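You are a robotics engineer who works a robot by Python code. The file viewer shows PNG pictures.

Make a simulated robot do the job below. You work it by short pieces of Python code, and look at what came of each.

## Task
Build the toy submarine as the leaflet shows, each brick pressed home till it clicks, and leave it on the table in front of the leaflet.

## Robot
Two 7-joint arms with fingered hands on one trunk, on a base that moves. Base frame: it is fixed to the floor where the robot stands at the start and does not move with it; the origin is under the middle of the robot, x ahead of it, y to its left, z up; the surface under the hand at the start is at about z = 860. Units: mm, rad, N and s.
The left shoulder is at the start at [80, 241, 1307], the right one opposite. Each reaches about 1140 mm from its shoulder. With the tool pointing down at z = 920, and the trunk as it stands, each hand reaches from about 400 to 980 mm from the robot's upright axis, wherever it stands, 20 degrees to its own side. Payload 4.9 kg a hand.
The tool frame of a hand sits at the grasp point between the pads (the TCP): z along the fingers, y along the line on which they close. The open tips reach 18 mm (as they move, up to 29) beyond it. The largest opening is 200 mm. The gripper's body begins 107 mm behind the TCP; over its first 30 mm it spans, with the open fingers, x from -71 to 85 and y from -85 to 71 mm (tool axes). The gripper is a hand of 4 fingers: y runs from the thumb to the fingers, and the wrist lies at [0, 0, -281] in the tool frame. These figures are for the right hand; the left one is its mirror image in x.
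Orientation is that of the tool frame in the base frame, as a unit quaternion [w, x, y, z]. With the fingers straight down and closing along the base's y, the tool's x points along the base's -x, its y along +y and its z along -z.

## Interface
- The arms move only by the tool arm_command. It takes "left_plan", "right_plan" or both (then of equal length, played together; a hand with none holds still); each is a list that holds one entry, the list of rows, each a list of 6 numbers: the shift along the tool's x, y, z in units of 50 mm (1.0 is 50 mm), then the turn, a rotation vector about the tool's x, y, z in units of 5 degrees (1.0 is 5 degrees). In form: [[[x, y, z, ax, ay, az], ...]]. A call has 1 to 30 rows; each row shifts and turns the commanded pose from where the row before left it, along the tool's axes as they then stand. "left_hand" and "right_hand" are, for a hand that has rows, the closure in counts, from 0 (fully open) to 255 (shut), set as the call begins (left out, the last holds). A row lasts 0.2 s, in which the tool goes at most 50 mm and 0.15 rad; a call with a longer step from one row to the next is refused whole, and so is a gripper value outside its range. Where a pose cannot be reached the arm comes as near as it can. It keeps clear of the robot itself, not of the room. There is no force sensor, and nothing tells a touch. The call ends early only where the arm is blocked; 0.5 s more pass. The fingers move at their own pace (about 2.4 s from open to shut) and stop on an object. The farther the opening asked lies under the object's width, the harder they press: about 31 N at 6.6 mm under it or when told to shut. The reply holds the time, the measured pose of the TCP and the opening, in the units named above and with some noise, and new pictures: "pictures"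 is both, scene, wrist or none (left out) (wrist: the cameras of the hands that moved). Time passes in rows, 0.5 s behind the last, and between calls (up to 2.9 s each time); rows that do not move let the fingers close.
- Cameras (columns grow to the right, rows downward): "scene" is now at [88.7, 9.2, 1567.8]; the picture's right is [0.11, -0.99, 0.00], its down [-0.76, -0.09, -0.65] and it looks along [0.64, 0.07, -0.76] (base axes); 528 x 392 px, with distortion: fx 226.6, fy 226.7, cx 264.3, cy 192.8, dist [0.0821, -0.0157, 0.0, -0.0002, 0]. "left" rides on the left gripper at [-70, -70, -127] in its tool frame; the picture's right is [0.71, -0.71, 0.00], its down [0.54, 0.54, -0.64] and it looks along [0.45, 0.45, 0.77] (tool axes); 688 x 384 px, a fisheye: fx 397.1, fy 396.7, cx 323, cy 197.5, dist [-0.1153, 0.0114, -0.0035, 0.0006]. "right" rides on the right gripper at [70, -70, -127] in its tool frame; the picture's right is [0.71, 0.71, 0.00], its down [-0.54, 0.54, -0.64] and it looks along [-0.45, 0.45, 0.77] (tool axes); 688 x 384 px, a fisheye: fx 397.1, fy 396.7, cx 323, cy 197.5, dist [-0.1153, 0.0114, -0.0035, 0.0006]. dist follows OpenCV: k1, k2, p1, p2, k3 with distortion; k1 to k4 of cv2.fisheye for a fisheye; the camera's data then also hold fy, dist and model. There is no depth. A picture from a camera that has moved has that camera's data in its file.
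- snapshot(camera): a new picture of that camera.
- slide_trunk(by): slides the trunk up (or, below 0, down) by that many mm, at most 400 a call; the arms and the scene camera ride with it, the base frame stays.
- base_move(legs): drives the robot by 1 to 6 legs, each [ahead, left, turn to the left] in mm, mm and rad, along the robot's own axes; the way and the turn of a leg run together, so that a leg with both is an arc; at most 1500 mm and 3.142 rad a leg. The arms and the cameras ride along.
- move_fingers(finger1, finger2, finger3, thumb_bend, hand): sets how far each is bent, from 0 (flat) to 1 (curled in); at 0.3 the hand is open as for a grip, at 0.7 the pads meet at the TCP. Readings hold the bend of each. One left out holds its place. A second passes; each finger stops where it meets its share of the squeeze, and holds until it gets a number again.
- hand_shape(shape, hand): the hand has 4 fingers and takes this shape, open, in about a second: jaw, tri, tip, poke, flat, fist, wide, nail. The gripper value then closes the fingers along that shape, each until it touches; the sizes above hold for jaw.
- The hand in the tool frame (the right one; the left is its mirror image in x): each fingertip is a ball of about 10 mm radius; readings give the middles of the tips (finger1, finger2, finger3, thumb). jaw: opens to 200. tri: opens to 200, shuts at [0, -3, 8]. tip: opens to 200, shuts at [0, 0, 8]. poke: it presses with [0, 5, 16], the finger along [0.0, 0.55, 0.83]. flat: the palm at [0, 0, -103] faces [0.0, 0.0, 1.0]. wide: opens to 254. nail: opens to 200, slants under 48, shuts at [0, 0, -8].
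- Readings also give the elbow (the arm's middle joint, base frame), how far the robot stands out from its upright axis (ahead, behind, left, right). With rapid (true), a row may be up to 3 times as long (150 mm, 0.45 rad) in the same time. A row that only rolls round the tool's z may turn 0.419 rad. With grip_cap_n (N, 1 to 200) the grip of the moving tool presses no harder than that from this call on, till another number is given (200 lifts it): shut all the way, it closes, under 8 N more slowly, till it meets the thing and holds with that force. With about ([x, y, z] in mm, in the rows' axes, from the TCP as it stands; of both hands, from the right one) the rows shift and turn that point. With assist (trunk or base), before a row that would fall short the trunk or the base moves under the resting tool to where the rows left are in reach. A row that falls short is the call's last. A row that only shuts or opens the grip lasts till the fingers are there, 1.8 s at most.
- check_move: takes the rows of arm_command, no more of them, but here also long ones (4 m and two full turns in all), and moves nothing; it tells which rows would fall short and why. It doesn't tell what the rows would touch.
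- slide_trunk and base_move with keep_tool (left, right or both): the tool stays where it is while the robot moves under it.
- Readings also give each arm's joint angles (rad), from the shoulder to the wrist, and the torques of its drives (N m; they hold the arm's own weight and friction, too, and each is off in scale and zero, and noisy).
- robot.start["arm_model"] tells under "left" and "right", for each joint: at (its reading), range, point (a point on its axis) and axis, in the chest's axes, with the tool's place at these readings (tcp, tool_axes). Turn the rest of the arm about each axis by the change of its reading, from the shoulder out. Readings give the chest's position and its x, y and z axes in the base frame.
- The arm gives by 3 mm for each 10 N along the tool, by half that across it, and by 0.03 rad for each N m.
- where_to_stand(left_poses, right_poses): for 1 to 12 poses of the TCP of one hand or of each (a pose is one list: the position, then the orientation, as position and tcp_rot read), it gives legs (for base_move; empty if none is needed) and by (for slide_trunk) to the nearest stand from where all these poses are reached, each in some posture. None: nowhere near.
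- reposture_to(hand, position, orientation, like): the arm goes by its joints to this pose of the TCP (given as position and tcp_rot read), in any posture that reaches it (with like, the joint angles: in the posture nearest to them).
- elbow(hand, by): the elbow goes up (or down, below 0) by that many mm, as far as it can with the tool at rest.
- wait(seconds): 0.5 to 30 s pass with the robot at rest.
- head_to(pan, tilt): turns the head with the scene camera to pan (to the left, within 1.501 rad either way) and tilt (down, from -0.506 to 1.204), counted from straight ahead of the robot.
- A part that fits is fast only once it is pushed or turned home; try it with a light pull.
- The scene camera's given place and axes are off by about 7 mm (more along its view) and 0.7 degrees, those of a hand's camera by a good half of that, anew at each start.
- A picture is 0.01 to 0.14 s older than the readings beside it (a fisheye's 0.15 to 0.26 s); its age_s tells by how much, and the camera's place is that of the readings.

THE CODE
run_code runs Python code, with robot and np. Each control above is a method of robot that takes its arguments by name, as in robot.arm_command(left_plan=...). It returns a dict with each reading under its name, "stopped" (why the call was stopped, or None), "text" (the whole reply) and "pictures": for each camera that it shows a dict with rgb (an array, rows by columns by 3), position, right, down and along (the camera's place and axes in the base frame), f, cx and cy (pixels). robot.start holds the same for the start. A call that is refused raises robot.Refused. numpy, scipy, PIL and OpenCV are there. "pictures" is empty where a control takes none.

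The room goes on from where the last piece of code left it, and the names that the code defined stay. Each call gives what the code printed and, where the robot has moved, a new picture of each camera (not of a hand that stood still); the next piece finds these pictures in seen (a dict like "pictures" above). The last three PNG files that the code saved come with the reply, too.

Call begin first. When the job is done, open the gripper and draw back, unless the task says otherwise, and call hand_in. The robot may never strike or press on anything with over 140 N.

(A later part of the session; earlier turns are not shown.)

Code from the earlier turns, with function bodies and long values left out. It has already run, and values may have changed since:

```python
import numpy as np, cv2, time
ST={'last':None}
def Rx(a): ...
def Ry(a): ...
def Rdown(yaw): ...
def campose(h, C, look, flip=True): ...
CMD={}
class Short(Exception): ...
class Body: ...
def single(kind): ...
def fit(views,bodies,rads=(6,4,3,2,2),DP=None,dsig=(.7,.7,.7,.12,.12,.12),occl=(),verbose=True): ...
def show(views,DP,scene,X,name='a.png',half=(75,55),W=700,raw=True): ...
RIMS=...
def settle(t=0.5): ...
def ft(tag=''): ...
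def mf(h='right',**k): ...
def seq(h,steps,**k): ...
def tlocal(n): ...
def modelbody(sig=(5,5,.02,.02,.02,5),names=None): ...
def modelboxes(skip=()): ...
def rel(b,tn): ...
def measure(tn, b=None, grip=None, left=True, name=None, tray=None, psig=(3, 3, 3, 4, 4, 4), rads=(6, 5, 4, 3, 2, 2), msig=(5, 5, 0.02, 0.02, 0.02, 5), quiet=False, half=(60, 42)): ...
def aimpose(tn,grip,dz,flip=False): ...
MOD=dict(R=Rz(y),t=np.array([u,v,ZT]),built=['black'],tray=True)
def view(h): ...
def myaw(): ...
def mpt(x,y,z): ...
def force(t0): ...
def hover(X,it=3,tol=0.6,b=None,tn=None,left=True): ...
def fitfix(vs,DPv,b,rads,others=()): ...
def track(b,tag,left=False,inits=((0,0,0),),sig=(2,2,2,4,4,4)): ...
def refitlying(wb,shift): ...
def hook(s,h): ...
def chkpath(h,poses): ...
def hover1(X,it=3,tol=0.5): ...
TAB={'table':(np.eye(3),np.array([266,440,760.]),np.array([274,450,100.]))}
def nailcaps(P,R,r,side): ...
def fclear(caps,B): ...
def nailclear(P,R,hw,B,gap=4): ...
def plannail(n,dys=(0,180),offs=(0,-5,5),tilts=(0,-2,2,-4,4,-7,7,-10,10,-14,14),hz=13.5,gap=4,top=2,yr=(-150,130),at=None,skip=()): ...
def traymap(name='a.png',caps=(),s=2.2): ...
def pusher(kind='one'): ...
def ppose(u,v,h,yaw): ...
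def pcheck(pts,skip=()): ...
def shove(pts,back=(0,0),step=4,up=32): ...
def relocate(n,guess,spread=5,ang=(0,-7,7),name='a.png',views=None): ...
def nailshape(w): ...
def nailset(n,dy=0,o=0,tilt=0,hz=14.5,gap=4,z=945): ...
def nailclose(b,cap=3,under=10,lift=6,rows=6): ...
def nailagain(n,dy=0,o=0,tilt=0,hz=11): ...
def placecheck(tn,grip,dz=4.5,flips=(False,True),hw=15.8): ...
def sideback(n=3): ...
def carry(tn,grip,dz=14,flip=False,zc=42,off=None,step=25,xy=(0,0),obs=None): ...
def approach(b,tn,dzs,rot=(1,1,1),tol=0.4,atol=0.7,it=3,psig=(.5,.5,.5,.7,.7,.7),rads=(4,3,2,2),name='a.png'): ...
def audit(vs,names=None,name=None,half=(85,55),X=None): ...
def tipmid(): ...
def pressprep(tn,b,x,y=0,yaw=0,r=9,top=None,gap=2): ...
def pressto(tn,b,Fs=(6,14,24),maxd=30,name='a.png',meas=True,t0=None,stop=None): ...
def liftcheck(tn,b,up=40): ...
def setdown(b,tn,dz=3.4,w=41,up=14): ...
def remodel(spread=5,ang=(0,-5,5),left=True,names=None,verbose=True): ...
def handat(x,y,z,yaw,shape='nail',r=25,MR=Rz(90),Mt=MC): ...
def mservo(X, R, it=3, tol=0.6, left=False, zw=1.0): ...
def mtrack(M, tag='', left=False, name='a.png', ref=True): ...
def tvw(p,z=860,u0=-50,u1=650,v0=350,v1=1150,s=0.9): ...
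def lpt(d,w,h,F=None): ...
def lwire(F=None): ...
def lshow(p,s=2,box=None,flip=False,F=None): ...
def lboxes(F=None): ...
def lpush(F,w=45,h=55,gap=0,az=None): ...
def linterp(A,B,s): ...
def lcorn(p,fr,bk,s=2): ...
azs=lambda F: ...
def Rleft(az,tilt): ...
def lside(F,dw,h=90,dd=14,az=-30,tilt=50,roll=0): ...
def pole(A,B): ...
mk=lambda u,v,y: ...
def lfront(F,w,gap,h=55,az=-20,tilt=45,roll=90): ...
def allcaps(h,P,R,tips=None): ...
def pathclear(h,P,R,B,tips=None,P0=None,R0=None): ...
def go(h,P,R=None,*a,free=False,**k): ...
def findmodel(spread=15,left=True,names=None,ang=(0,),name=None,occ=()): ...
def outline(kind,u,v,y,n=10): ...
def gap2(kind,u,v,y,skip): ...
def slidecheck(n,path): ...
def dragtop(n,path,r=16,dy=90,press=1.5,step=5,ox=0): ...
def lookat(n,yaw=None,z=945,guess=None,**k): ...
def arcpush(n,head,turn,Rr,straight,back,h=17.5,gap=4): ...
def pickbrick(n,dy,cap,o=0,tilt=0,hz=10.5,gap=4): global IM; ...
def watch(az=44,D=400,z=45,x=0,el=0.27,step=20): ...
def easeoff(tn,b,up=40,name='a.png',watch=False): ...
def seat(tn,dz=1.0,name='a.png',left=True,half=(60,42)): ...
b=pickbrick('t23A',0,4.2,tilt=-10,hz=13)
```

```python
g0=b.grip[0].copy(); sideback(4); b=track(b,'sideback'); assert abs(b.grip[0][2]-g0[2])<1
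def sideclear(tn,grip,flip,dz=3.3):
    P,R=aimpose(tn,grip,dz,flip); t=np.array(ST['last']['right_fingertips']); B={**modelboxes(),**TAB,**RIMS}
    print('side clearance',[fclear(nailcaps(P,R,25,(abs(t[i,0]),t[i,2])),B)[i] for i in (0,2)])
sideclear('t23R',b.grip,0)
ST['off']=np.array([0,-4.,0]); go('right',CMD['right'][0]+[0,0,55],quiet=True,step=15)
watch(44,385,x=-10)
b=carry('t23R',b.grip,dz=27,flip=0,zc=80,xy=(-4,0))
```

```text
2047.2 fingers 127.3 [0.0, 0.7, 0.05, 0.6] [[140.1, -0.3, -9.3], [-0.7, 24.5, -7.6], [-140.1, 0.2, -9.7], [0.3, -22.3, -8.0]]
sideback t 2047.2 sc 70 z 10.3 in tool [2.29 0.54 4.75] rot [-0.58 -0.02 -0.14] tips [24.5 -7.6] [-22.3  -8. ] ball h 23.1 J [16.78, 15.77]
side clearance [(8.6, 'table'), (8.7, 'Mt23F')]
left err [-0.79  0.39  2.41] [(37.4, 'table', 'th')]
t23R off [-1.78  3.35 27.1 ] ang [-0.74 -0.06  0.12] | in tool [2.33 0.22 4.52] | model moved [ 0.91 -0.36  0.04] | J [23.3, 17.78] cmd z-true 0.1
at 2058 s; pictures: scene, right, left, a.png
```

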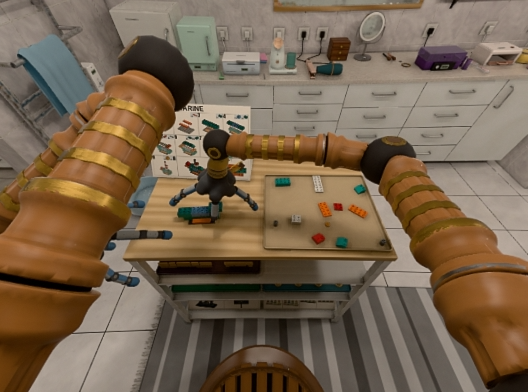

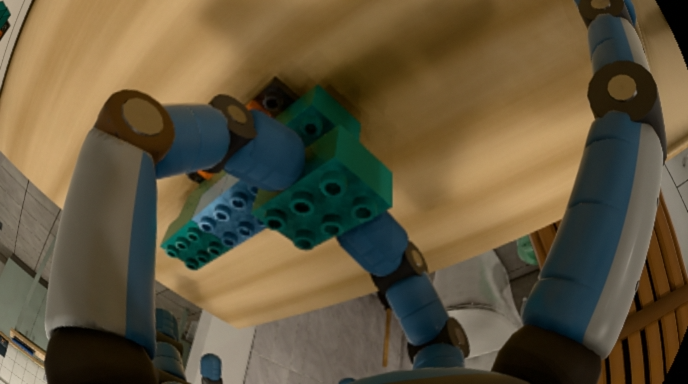

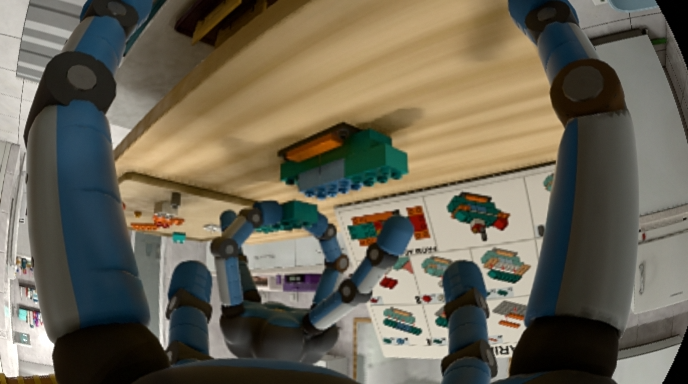

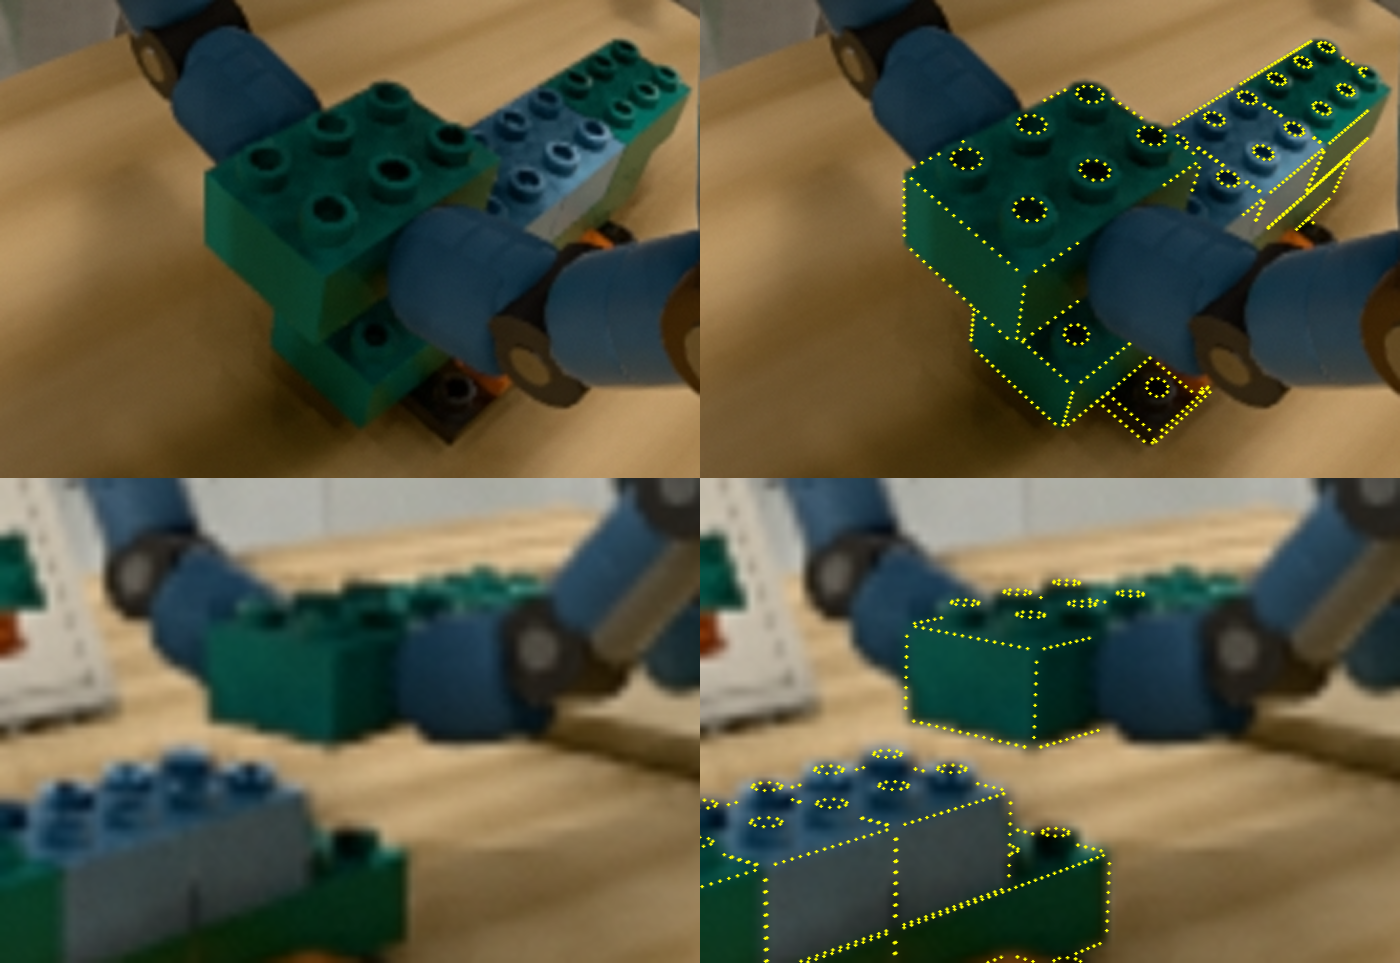

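```python
b=approach(b,'t23R',((22,-2.5,0),(12,-1.8,0),(6,-0.4,0)))
t,e=rel(b,'t23R'); assert np.abs(t[:2]).max()<1.0 and np.abs(e).max()<1.5
b=setdown(b,'t23R',dz=3.3,w=41); ft()
```

```text
t23R off [-2.96  0.27 21.97] ang [-0.38  0.1   0.06] | in tool [2.41 0.13 4.41] | model moved [-0.92  0.82  0.16] | J [22.85, 17.85] cmd z-true 0.2
t23R off [-2.9   0.27 21.94] ang [-0.38  0.14  0.1 ] | in tool [2.41 0.14 4.42] | model moved [ 0.07 -0.06 -0.02] | J [22.88, 17.78] cmd z-true 0.3
t23R off [-1.82  0.17 12.5 ] ang [0.04 0.07 0.02] | in tool [2.38 0.15 4.4 ] | model moved [ 0.65 -0.58 -0.08] | J [23.22, 17.85] cmd z-true -0.2
t23R off [-0.08 -0.13  5.4 ] ang [-0.05  0.03 -0.01] | in tool [2.39 0.05 4.33] | model moved [-0.83  0.26  0.05] | J [23.18, 17.78] cmd z-true 0.5
t23R off [-0.33 -0.16  3.73] ang [-0.14 -0.19  0.03] | in tool [2.34 0.06 4.2 ] | model moved [ 0.09 -1.05 -0.05] | J [22.94, 17.72] cmd z-true 0.2
t23R off [-0.23 -0.28  3.63] ang [-0.44 -0.63 -0.14] | in tool [ 4.81 -0.78 18.37] | model moved [0.66 0.4  0.31] | J [23.21, 17.69] cmd z-true -0.1
 2066.8 nail 41.4 [0.0, 0.67, 0.0, 0.57] [[145.7, 0.2, -12.6], [0.0, 30.1, -8.7], [-145.7, 0.1, -13.0], [-0.3, -31.1, -7.5]]
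at 2067 s; pictures: scene, right, a.png
```

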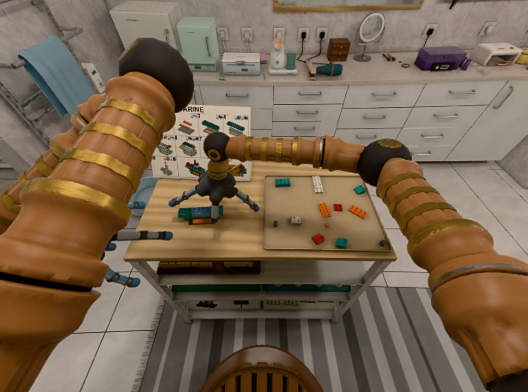

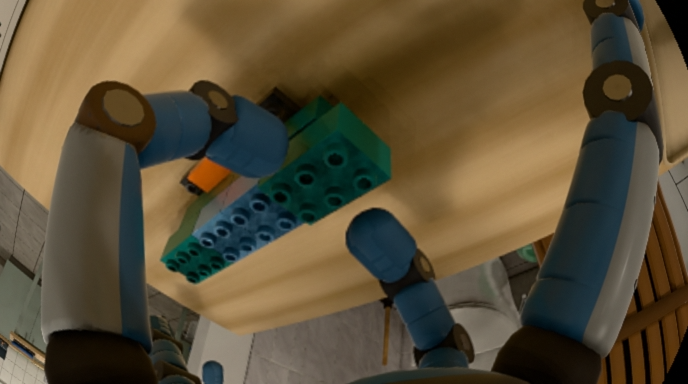

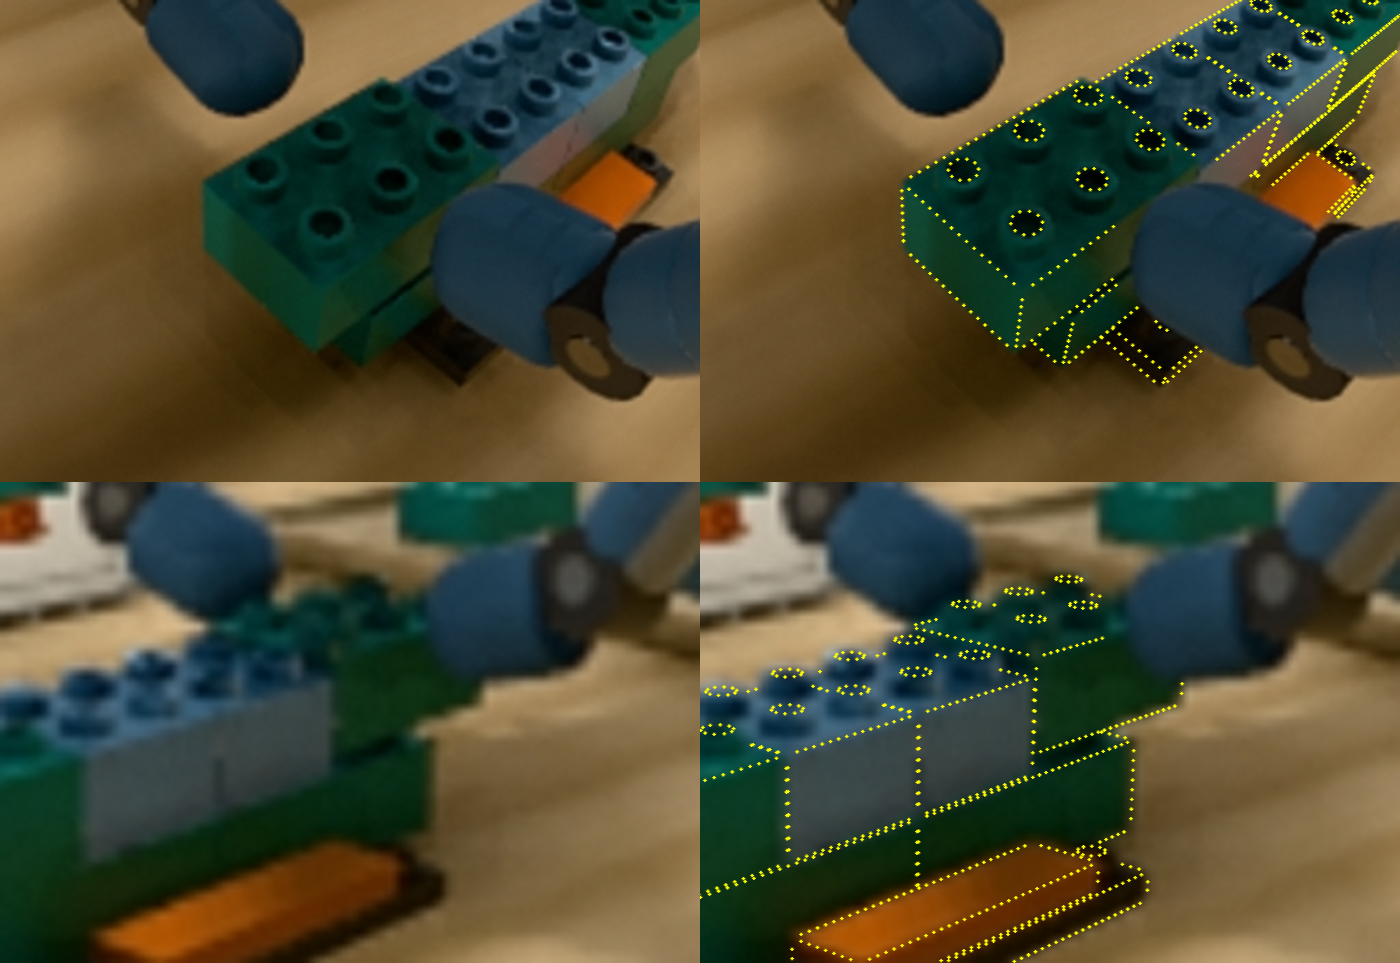

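```python
b=pressprep('t23R',b,-35,0,-90,r=9)
b=pressto('t23R',b,(8,18,28))
```

```text
[0.0, 0.7, 0.1, 0.7] f2 [-0.1, 9.8, 8.3] th [-0.1, -9.9, 7.8]
t23R off [0.11 0.19 3.43] ang [-0.35 -0.31 -0.26] | in tool [ -0.27 -20.31  57.54] | model moved [0.34 0.83 0.23] | J [24.46, 17.31] cmd z-true 0.9
t23R off [0.06 0.11 3.31] ang [-0.21 -0.38 -0.24] | in tool [  0.65 -20.69  45.57] | model moved [-0.8  -0.28 -0.09] | J [24.09, 17.02] cmd z-true -0.1
t23R off [0.14 0.05 3.36] ang [-0.01 -0.3  -0.17] | in tool [  0.   -21.31  44.37] | model moved [ 0.67 -0.12 -0.11] | J [24.08, 17.19] cmd z-true 0.4
tips at [-34.54   0.28  65.25]
t23R off [0.16 0.04 3.57] ang [-0.47  1.49 -0.11] | in tool [  0.36 -21.28  37.89] | model moved [-0.23 -1.02  0.01] | J [22.98, 15.78] cmd z-true -1.7
   down 8.4 F 4.7 [-0.26 -1.1  -1.41 -0.55] tip [-33.94   0.24  59.2 ] [0.2, -8.9, 7.7]
t23R off [0.29 0.37 2.78] ang [-1.27  0.57 -0.86] | in tool [  1.04 -20.94  35.93] | model moved [ 0.88  1.46 -0.03] | J [19.6, 11.68] cmd z-true -4.3
   down 13.6 F 18.4 [-1.08 -4.48 -5.51  0.12] tip [-36.88  -0.41  57.03] [-0.4, -13.1, 8.5]
t23R off [-0.05 -0.05  1.31] ang [-0.79 -3.11 -0.34] | in tool [  0.91 -19.38  35.47] | model moved [-2.06  4.72  0.18] | J [18.84, 8.96] cmd z-true -6.5
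   down 17.8 F 27.4 [ 2.04 -5.24 -8.23 -1.5 ] tip [-40.53  -0.87  56.21] [-0.5, -12.5, 6.6]
at 2087 s; pictures: scene, right, a.png
```

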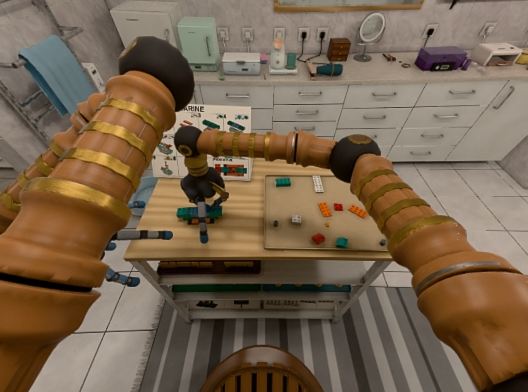

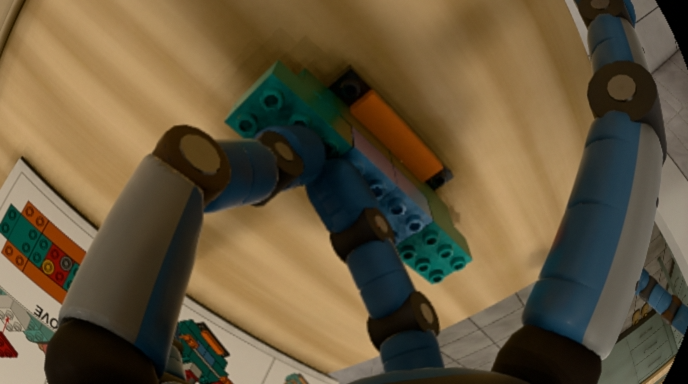

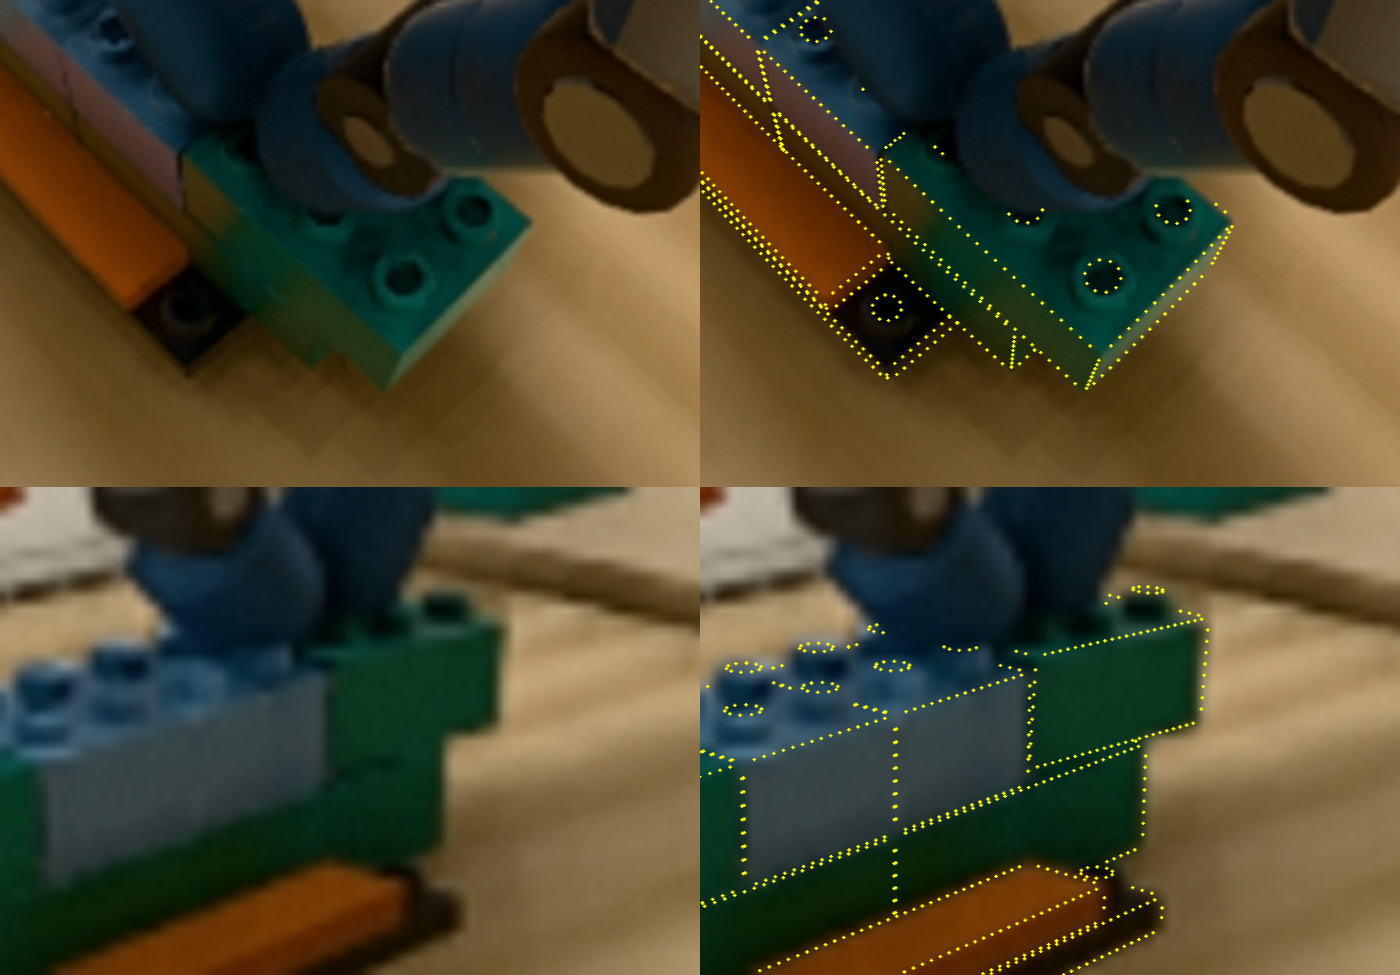

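```python
b=pressto('t23R',b,(35,42),t0=ST['t0'])
```

```text
t23R off [ 0.08 -0.28  0.33] ang [-0.11 -3.98  0.13] | in tool [  1.04 -20.52  36.07] | model moved [-0.28 -2.59 -0.15] | J [15.89, 5.86] cmd z-true -8.7
   down 2.5 F 37.8 [  0.49  -8.19 -11.33  -2.15] tip [-36.2   -0.6   54.85] [0.5, -8.3, 6.9]
t23R off [-0.18 -0.21  0.82] ang [-0.47 -4.31  0.02] | in tool [  0.49 -18.34  37.64] | model moved [0.27 2.69 0.18] | J [15.28, 5.01] cmd z-true -13.5
   down 5.2 F 40.6 [  0.62  -8.8  -12.18  -3.09] tip [-38.34  -0.15  58.18] [0.4, -8.8, 5.9]
at 2090 s; pictures: scene, a.png
```

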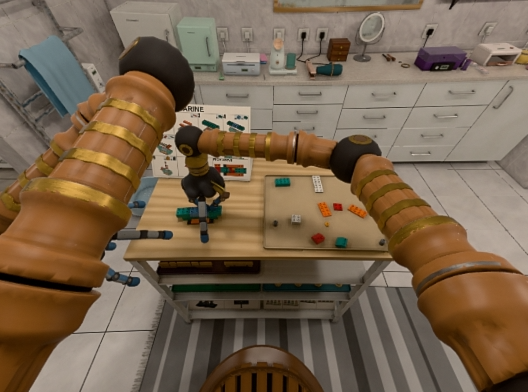

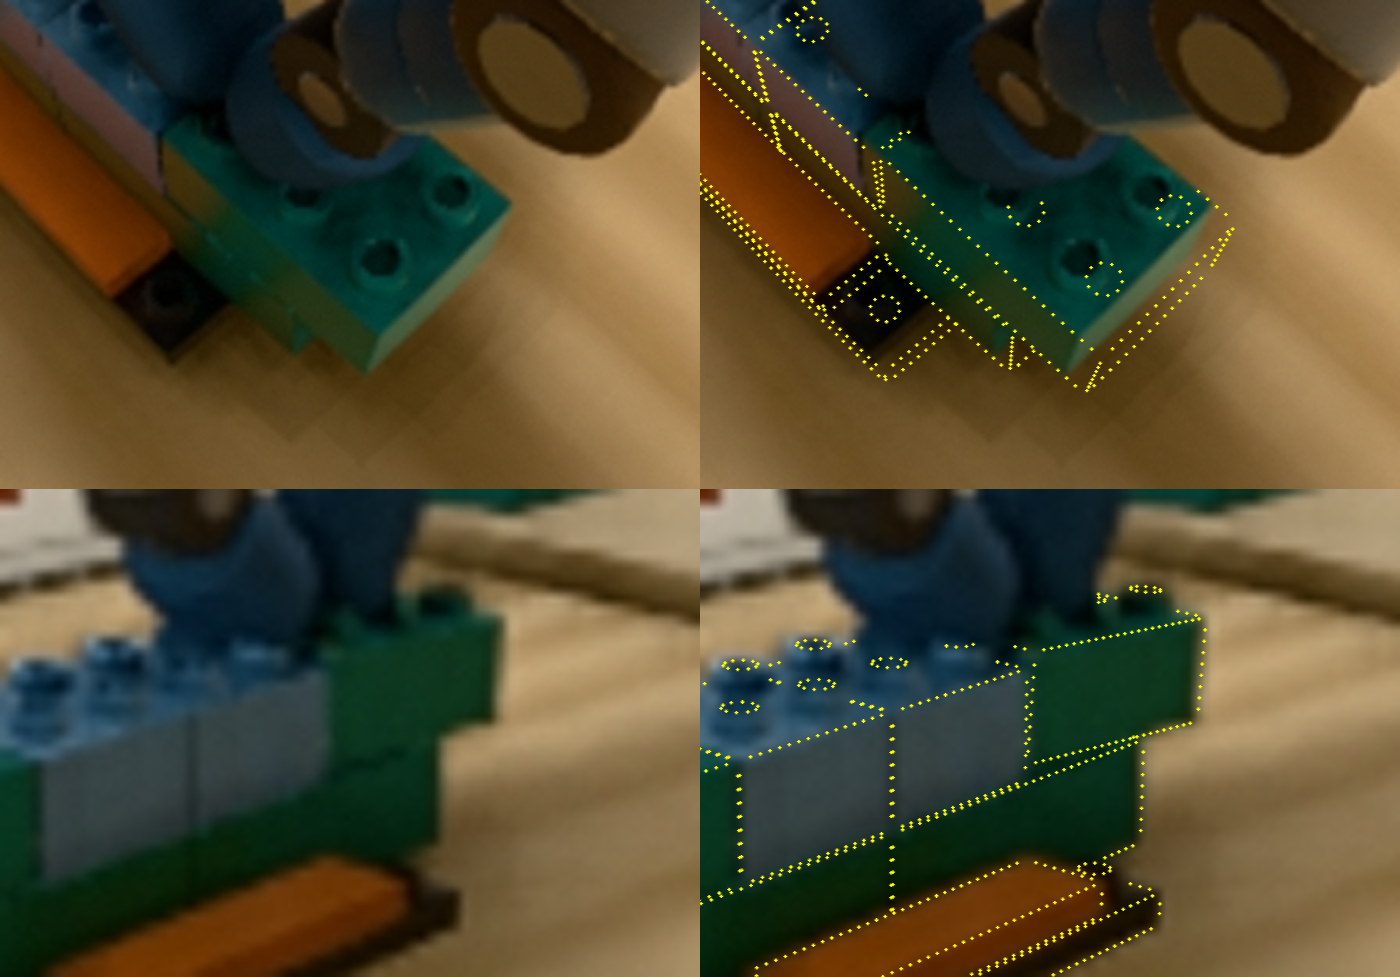

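```python
b=easeoff('t23R',b,up=30,name=None); vs=findmodel(spread=8); b=seat('t23R',0.5,name=None)
b=hover((-27.5,0,49.25+1.5+9.3+3),b=b,tn='t23R')
b=pressto('t23R',b,(14,25,35))
```

```text
t23R off [0.08 0.06 0.26] ang [-0.03 -4.11  0.13] | in tool [  1.07 -18.03  73.06] | model moved [-0.43 -2.37  1.06] | J [24.3, 17.06] cmd z-true -0.4
model scores [55, 44, 39, 39] final 76 moved [-2.77  0.18] at [152.95 661.87 860.77] yaw 95.0
t23R off [0.01 0.12 0.16] ang [ 0.09 -3.63 -0.02] | in tool [  1.09 -18.15  73.16] | model moved [ 2.61 -0.06  0.2 ] | J [24.3, 17.06] cmd z-true -0.4
t23R off [0.56 0.03 0.27] ang [ 0.37 -4.53  0.53] | in tool [  0.1  -27.31  44.81] | model moved [-0.42  0.01 -0.13] | J [24.29, 17.19] cmd z-true 0.0
tips at [-28.05  -0.07  62.65]
t23R off [ 1.58 -0.36 -0.1 ] ang [ 0.46 -5.2   1.56] | in tool [  0.29 -28.56  39.78] | model moved [ 1.43 -4.16 -1.1 ] | J [22.06, 14.68] cmd z-true -0.5
   down 6.0 F 8.4 [-0.41 -2.23 -2.51 -0.22] tip [-24.06  -0.57  57.54] [-0.6, -6.9, 7.5]
t23R off [1.71 0.29 1.16] ang [ 0.29 -4.45  1.63] | in tool [  1.1  -29.37  36.54] | model moved [-1.2   1.54  0.74] | J [18.52, 9.02] cmd z-true -6.2
   down 13.5 F 27.2 [ 0.24 -5.77 -8.17 -1.73] tip [-24.38  -0.91  55.61] [0.0, -7.3, 7.3]
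t23R off [1.75 0.54 1.59] ang [ 0.33 -4.89  1.64] | in tool [  1.39 -30.    35.19] | model moved [0.09 0.05 0.03] | J [16.41, 6.07] cmd z-true -9.3
   down 17.4 F 37.1 [ -0.07  -7.88 -11.12  -1.96] tip [-23.65  -0.44  55.84] [0.6, -6.2, 7.4]
at 2108 s; pictures: scene, right, a.png
```

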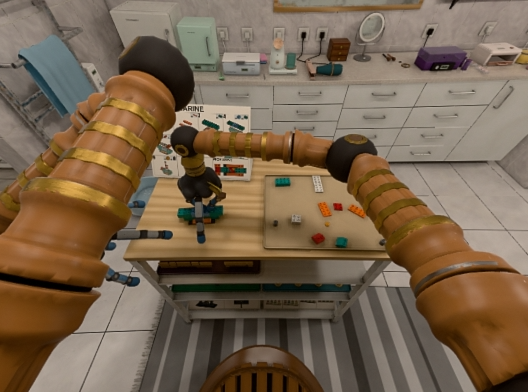

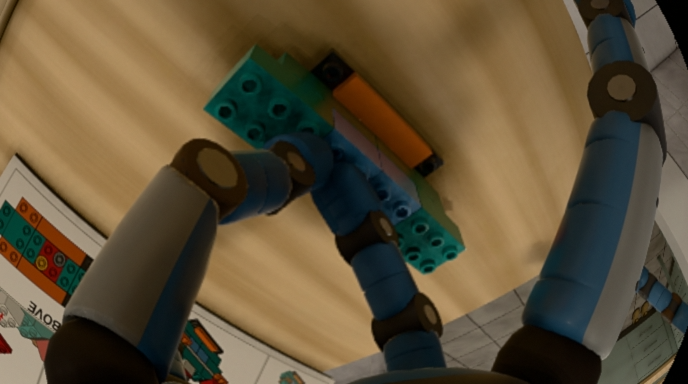

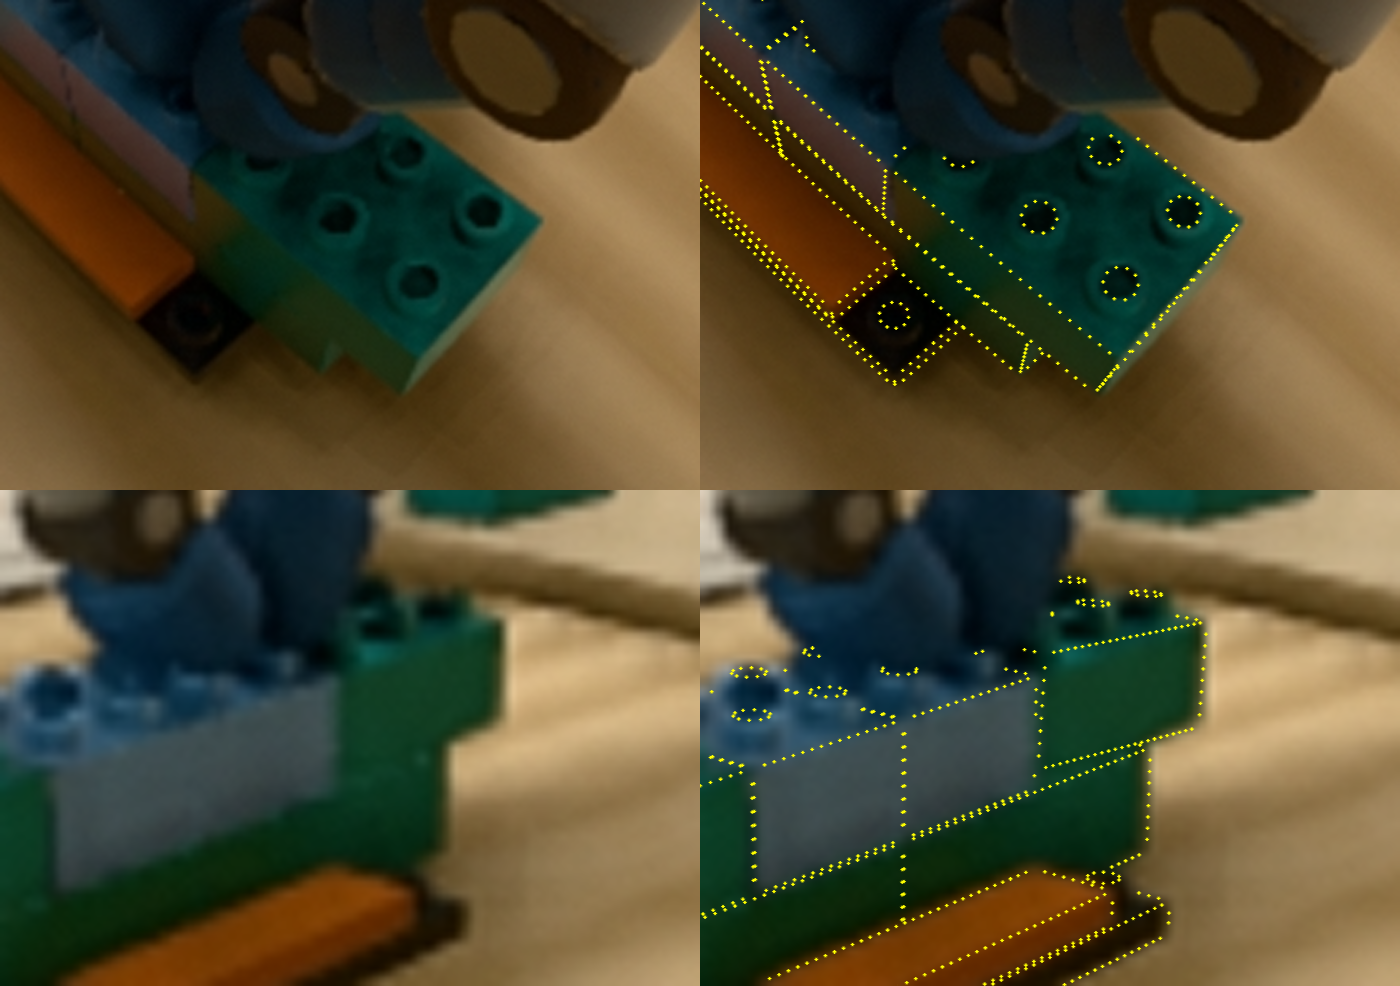

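```python
b=seat('t23R',0.3)
```

```text
t23R off [ 0.15 -0.01  0.06] ang [0.12 0.12 0.19] | in tool [  0.87 -31.65  36.64] | model moved [-0.13 -0.07 -0.  ] | J [16.41, 6.07] cmd z-true -9.2
at 2108 s; pictures: a.png
```

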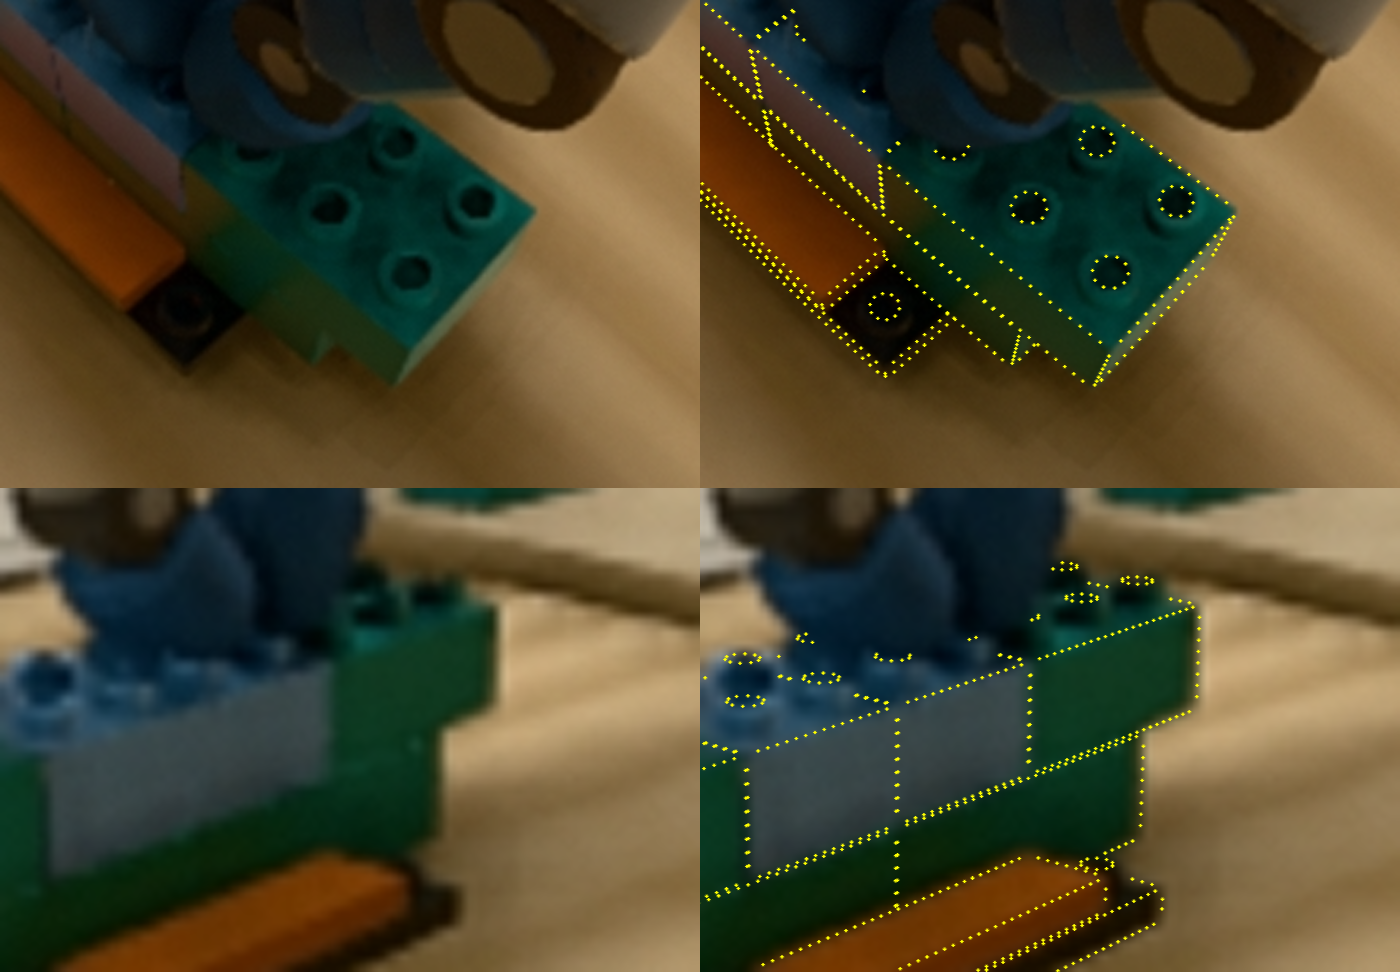

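```python
code=r'''
def seat(tn,dz=1.0,name='a.png',left=True,half=(60,42),tilt=(0,0)):
    k,Rl,tl=tlocal(tn); b=Body(single(k),MOD['R']@Rx(tilt[0])@Ry(tilt[1])@Rl,mpt(*(tl+[0,0,dz])),(1,1,2,3,3,1),tn)
    return measure(tn,b=b,quiet=True,psig=(.7,.7,2,3,3,1),rads=(5,4,3,2,2),name=name,half=half,left=left,mrads=(12,9,6,4,3,2))
def reseat(tn,b,**k):
    t,e=rel(b,tn); return seat(tn,float(np.clip(t[2]-.4,0.2,4)),tilt=e[:2]*.5,**k)
def pressto(tn,b,Fs=(6,14,24),maxd=30,name='a.png',meas=True,t0=None,stop=None,half=(60,42)):
    t0=np.array(ST['last']['right_joint torques']) if t0 is None else t0; ST['t0']=t0; d=0; F=force(t0)
    for Ft in Fs:
        while F<Ft-1.5 and d<maxd:
            s=float(np.clip((Ft-F)/3.,1,2.5)); go('right',CMD['right'][0]-[0,0,s],quiet=True,step=2); d+=s; F=force(t0)
        settle(); F=force(t0)
        if meas: b=reseat(tn,b,name=name,half=half)
        print('   down %.1f F %.1f'%(d,F),(ST['last']['right_joint torques']-t0)[:4],'tip',(tipmid()-MOD['t'])@MOD['R'],ST['last']['right_fingertips'][3])
    return b
def easeoff(tn,b,up=40,name='a.png',half=(70,48)):
    for i in range(14):
        F=force(ST['t0'])
        if F<1.5: break
        seq('right',[[0,0,float(np.clip(F/6,1.5,3))]])
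    seq('right',[[0,0,2],[0,0,3],[0,0,5]]); seq('right',[[0,0,10],[0,0,up-20]]); settle()
    return reseat(tn,b,name=name,half=half)
def sideview(x,y,z,az,el=25,D=170):
    # right camera D from the model point, from the azimuth az (model axes)
    C=mpt(x,y,z)+MOD['R']@(D*np.array([np.cos(np.radians(az))*np.cos(np.radians(el)),np.sin(np.radians(az))*np.cos(np.radians(el)),np.sin(np.radians(el))]))
    return campose('right',C,mpt(x,y,z))
'''
open('h36.py','w').write(code); exec(code)
b=easeoff('t23R',b,up=45,name=None); MOD['built'].append('t23R')
mf(finger2=.3,thumb_bend=.3); ST['push']=None
VS=[]
for yw,z in ((-90,50),(-45,50),(0,50),(-180,55),(-225,55)):
    R=Rdown(myaw()+yw); P=mpt(0,0,z)+R@[-10,10,0]+[0,0,25]
    try: go('right',P,R,quiet=True)
    except Short as e: print(yw,e); continue
    settle(); VS.append(view('right'))
VS.append(view('left'))
def audit2(vs,names,name=None,half=(95,60),X=(0,0,25)):
    M=modelbody(); DPv=fit(vs,[M],(8,6,4,3,2),verbose=False); MOD['R'],MOD['t']=M.R,M.t
    for n in names:
        rest=[x for x in MOD['built'] if x!=n]; k,Rl,tl=tlocal(n); b=Body(single(k),M.R@Rl,M.t+M.R@tl,(1,1,1,2,2,2),n)
        fitfix(vs,DPv,b,(3,2,2),modelbody(names=rest).scene()); t,e=rel(b,n); print('%-6s'%n,t,e)
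    if name: show(vs[:3],DPv[:3],M.scene(),mpt(*X),name,half=half)
    return DPv
DPa=audit2(VS,MOD['built'],'a.png')
```

```text
t23R off [ 0.32  0.62 -0.02] ang [ 0.45  0.58 -0.38] | in tool [  0.44 -29.56  87.47] | model moved [-1.5  -3.7   2.65] | J [24.65, 17.11] cmd z-true 1.1
black  [-0.11 -0.05  0.03] [-0.09 -0.3   0.05]
tileR  [0.09 0.08 0.13] [ 0.62 -0.32  0.03]
tileL  [-0.1  -0.04  0.17] [-1.89  0.15  0.01]
hullR  [-0.07 -0.02 -0.23] [-0.44  0.12 -0.08]
hullF  [-0.29 -0.07 -0.13] [-0.25  0.15 -0.06]
blueR  [-0.15 -0.07 -0.06] [-0.26  0.28 -0.04]
blueF  [ 0.3  -0.03 -0.  ] [-0.04 -1.32  0.01]
t23F   [ 0.22  0.02 -0.1 ] [ 0.14 -0.46  0.01]
t23R   [-0.08  0.07 -0.04] [0.28 0.39 0.04]
at 2131 s; pictures: scene, right, a.png
```

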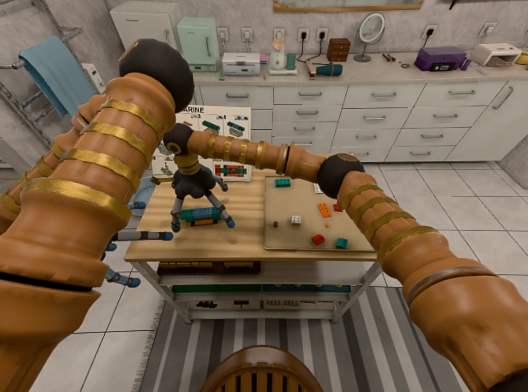

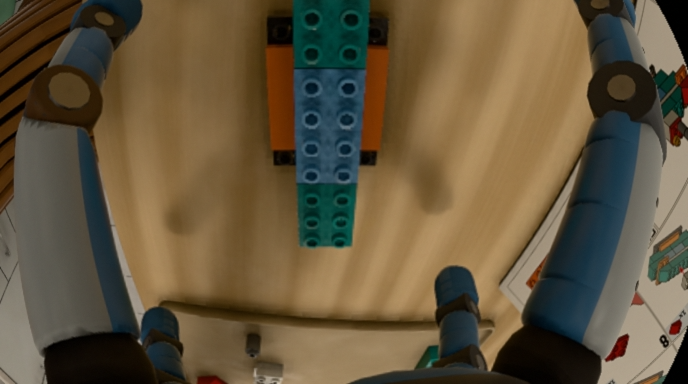

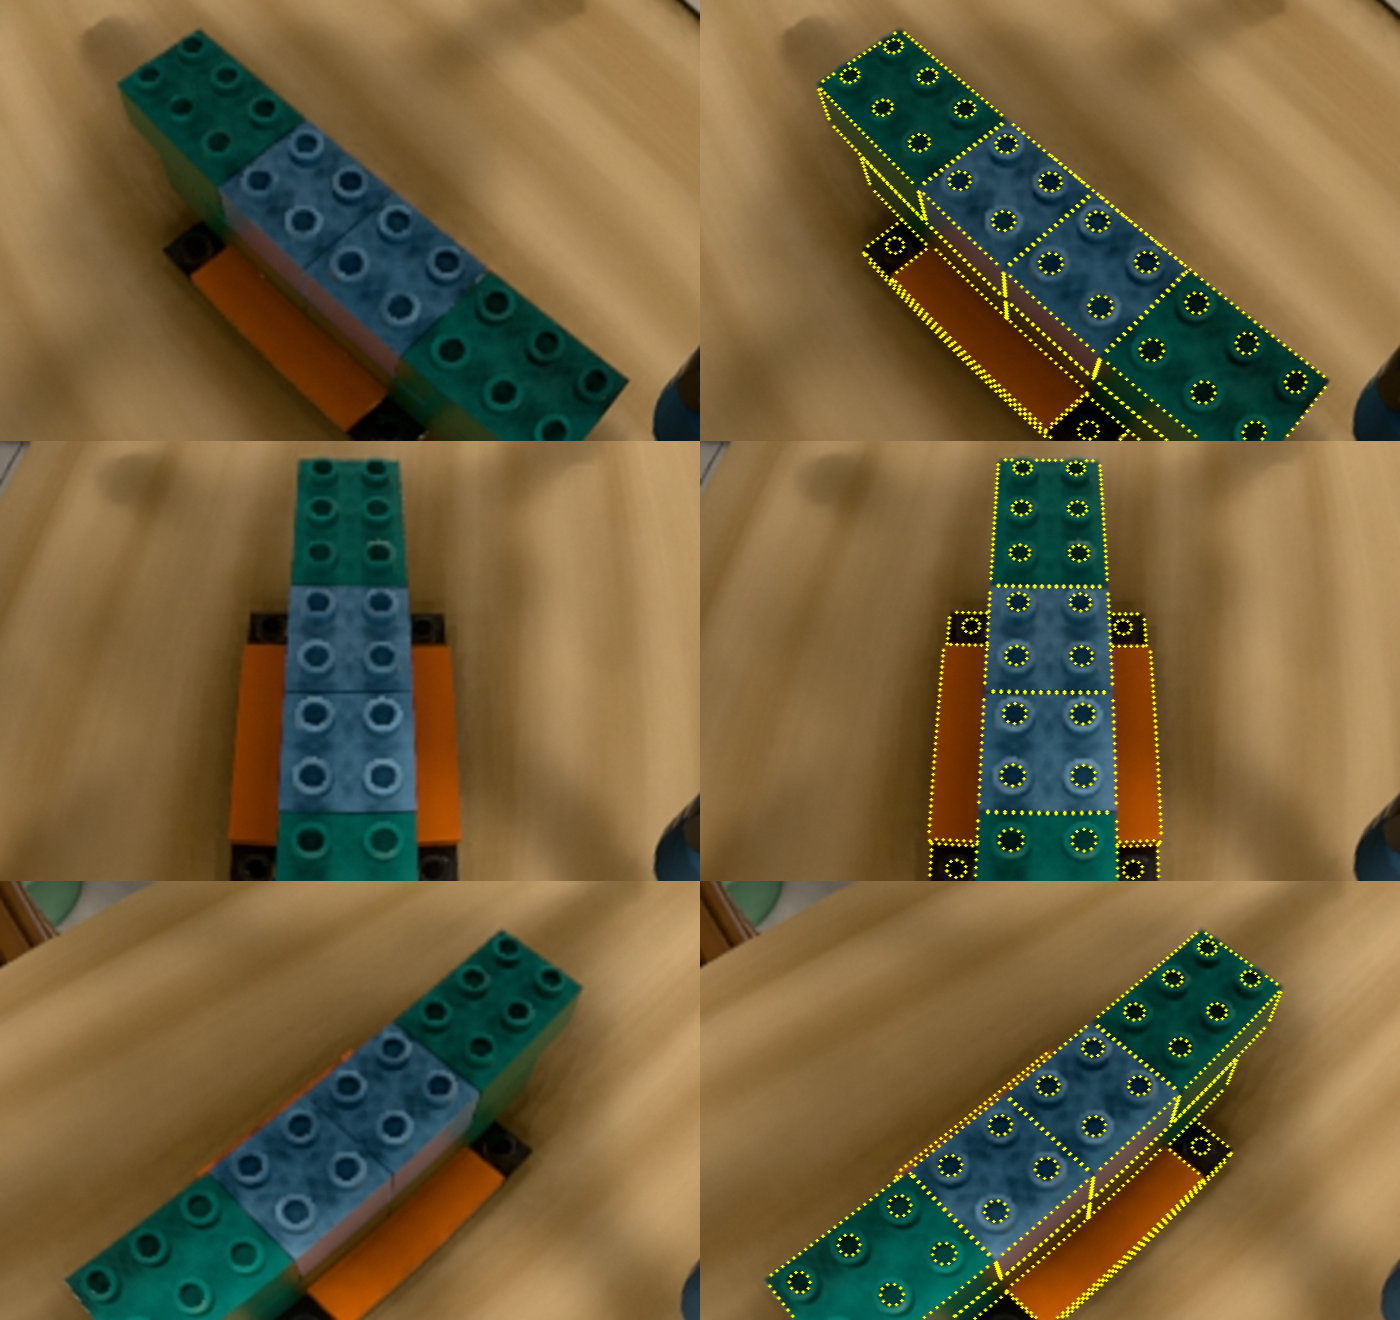

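```python
print(MOD['t'],myaw())
go('right',CMD['right'][0]+[0,0,30],quiet=True); go('right',[170,400,975],Rdown(-90),quiet=True)
pathO=[(215,225,45),(238,252,85),(243,256,96)]; slidecheck('orA',pathO)
dragtop('orA',pathO,r=16,dy=-90,press=2)
plannail('orA',dys=(0,),hz=9,offs=(0,-24,24),tilts=(0,),top=3)
```

```text
[154.44 653.03 860.79] 97.07666713899363
orA [215. 225.  45.] (21.6, 'rplate')
orA [238. 252.  85.] (26.8, 'wplate')
orA [243. 256.  96.] (20.2, 'wplate')
pusher [[139.7, -0.1, -9.8], [-0.7, 17.1, 8.1], [-139.6, 0.4, -10.1], [0.6, -17.0, 8.4]]
gap [0.0, 0.67, 0.1, 0.67] f2 [-0.7, 17.1, 8.1] th [0.6, -17.0, 8.4]
servo 2 true-P [0.88 0.38 0.38] [1.19, 19.65, 16.78, 2.51] misfit {'wplate': 0.8}
down 10 F 7.7 true-P [ 1.42  0.35 -0.32]
  at (215, 225, 45) true-P [ 0.92 -0.25 -1.09]
  at (238, 252, 85) true-P [ 0.46  1.09 -0.43]
  at (243, 256, 96) true-P [ 0.89  0.76 -0.72]
orA score 23 [236.75 252.14 122.56] misfit {}
orA (-3.5, 0, 123, 0, 0, [(20.8, 'wplate'), (48.9, 'yellow'), (22.9, 'greyA'), (24.1, 't24C')], (-7.0, -7.0))
orA (-5.9, 0, 123, -24, 0, [(32.9, 'rimF'), (36.6, 'wplate'), (24.4, 'white'), (22.2, 'wplate')], (-7.0, -7.0))
orA (-5.9, 0, 123, 24, 0, [(3.5, 'wplate'), (45.3, 'white'), (10.2, 'greyA'), (25.0, 't24C')], (-7.0, -7.0))
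at 2160 s; pictures: scene, right, a.png
```

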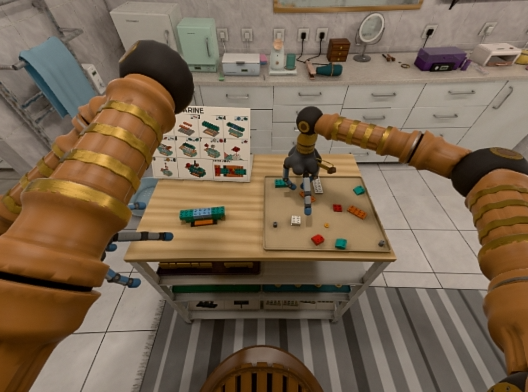

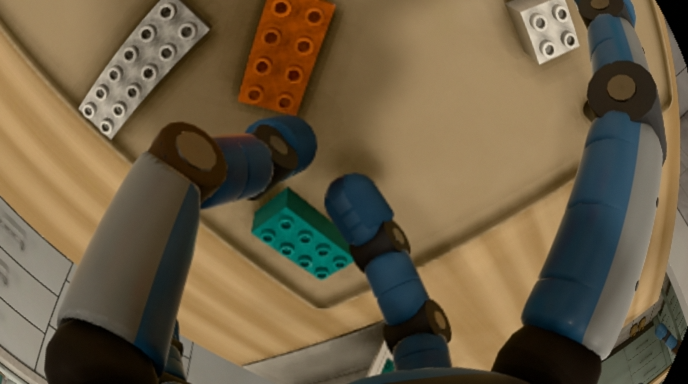

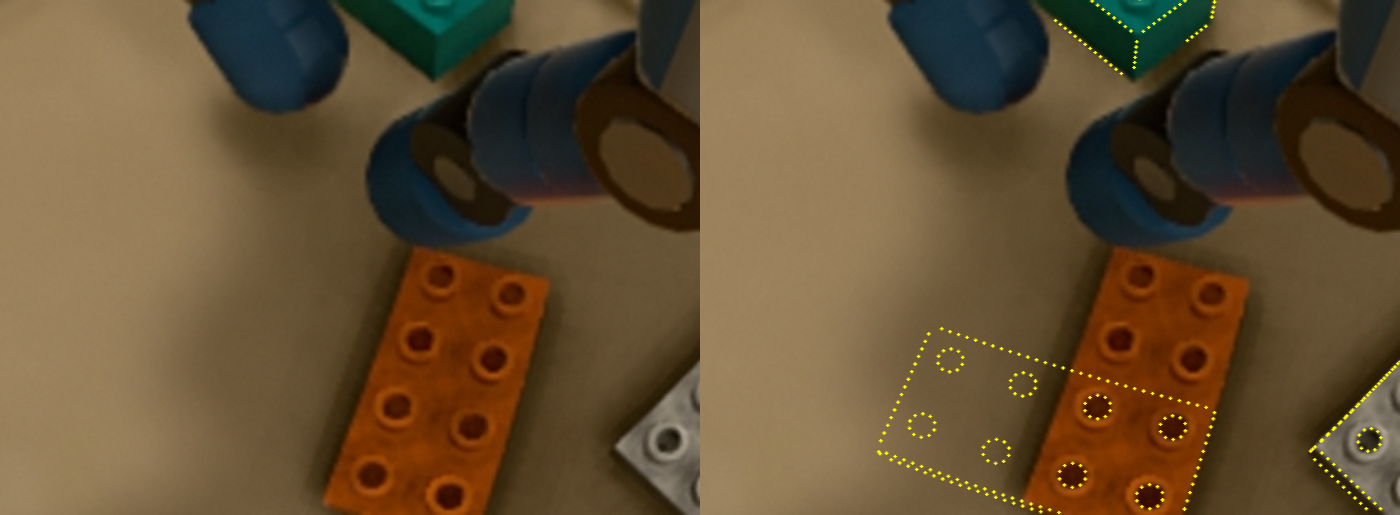

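```python
relocate('orA',(259,247,33),spread=6,ang=(0,-6,6))
plannail('orA',dys=(0,180),hz=9,offs=(0,-24,24),tilts=(0,),top=6); traymap('b.png')
```

```text
orA score 76 [258.93 247.59  33.02] misfit {}
orA (-5.9, 0, 33, -24, 0, [(11.3, 'yellow'), (42.7, 'white'), (0.0, 't24C'), (0.6, 'wplate')], (-7.0, -7.0))
orA (-5.9, 0, 33, 24, 0, [(20.5, 'yellow'), (48.4, 't24C'), (-3.2, 'rimF'), (-2.7, 'wplate')], (-7.0, -1.5))
orA (-5.9, 180, -147, -24, 0, [(-3.2, 'rimF'), (-2.7, 'wplate'), (20.5, 'yellow'), (48.4, 't24C')], (-1.5, -7.0))
orA (-5.9, 180, -147, 24, 0, [(0.0, 't24C'), (0.6, 'wplate'), (11.3, 'yellow'), (42.7, 'white')], (-7.0, -7.0))
orA (-7.7, 0, 33, 0, 0, [(10.8, 'yellow'), (51.7, 'wplate'), (-5.7, 'rimF'), (-7.7, 'wplate')], (-7.0, -7.0))
orA (-7.7, 180, -147, 0, 0, [(-5.7, 'rimF'), (-7.7, 'wplate'), (10.8, 'yellow'), (51.7, 'wplate')], (-7.0, -7.0))
at 2160 s; pictures: a.png, b.png
```

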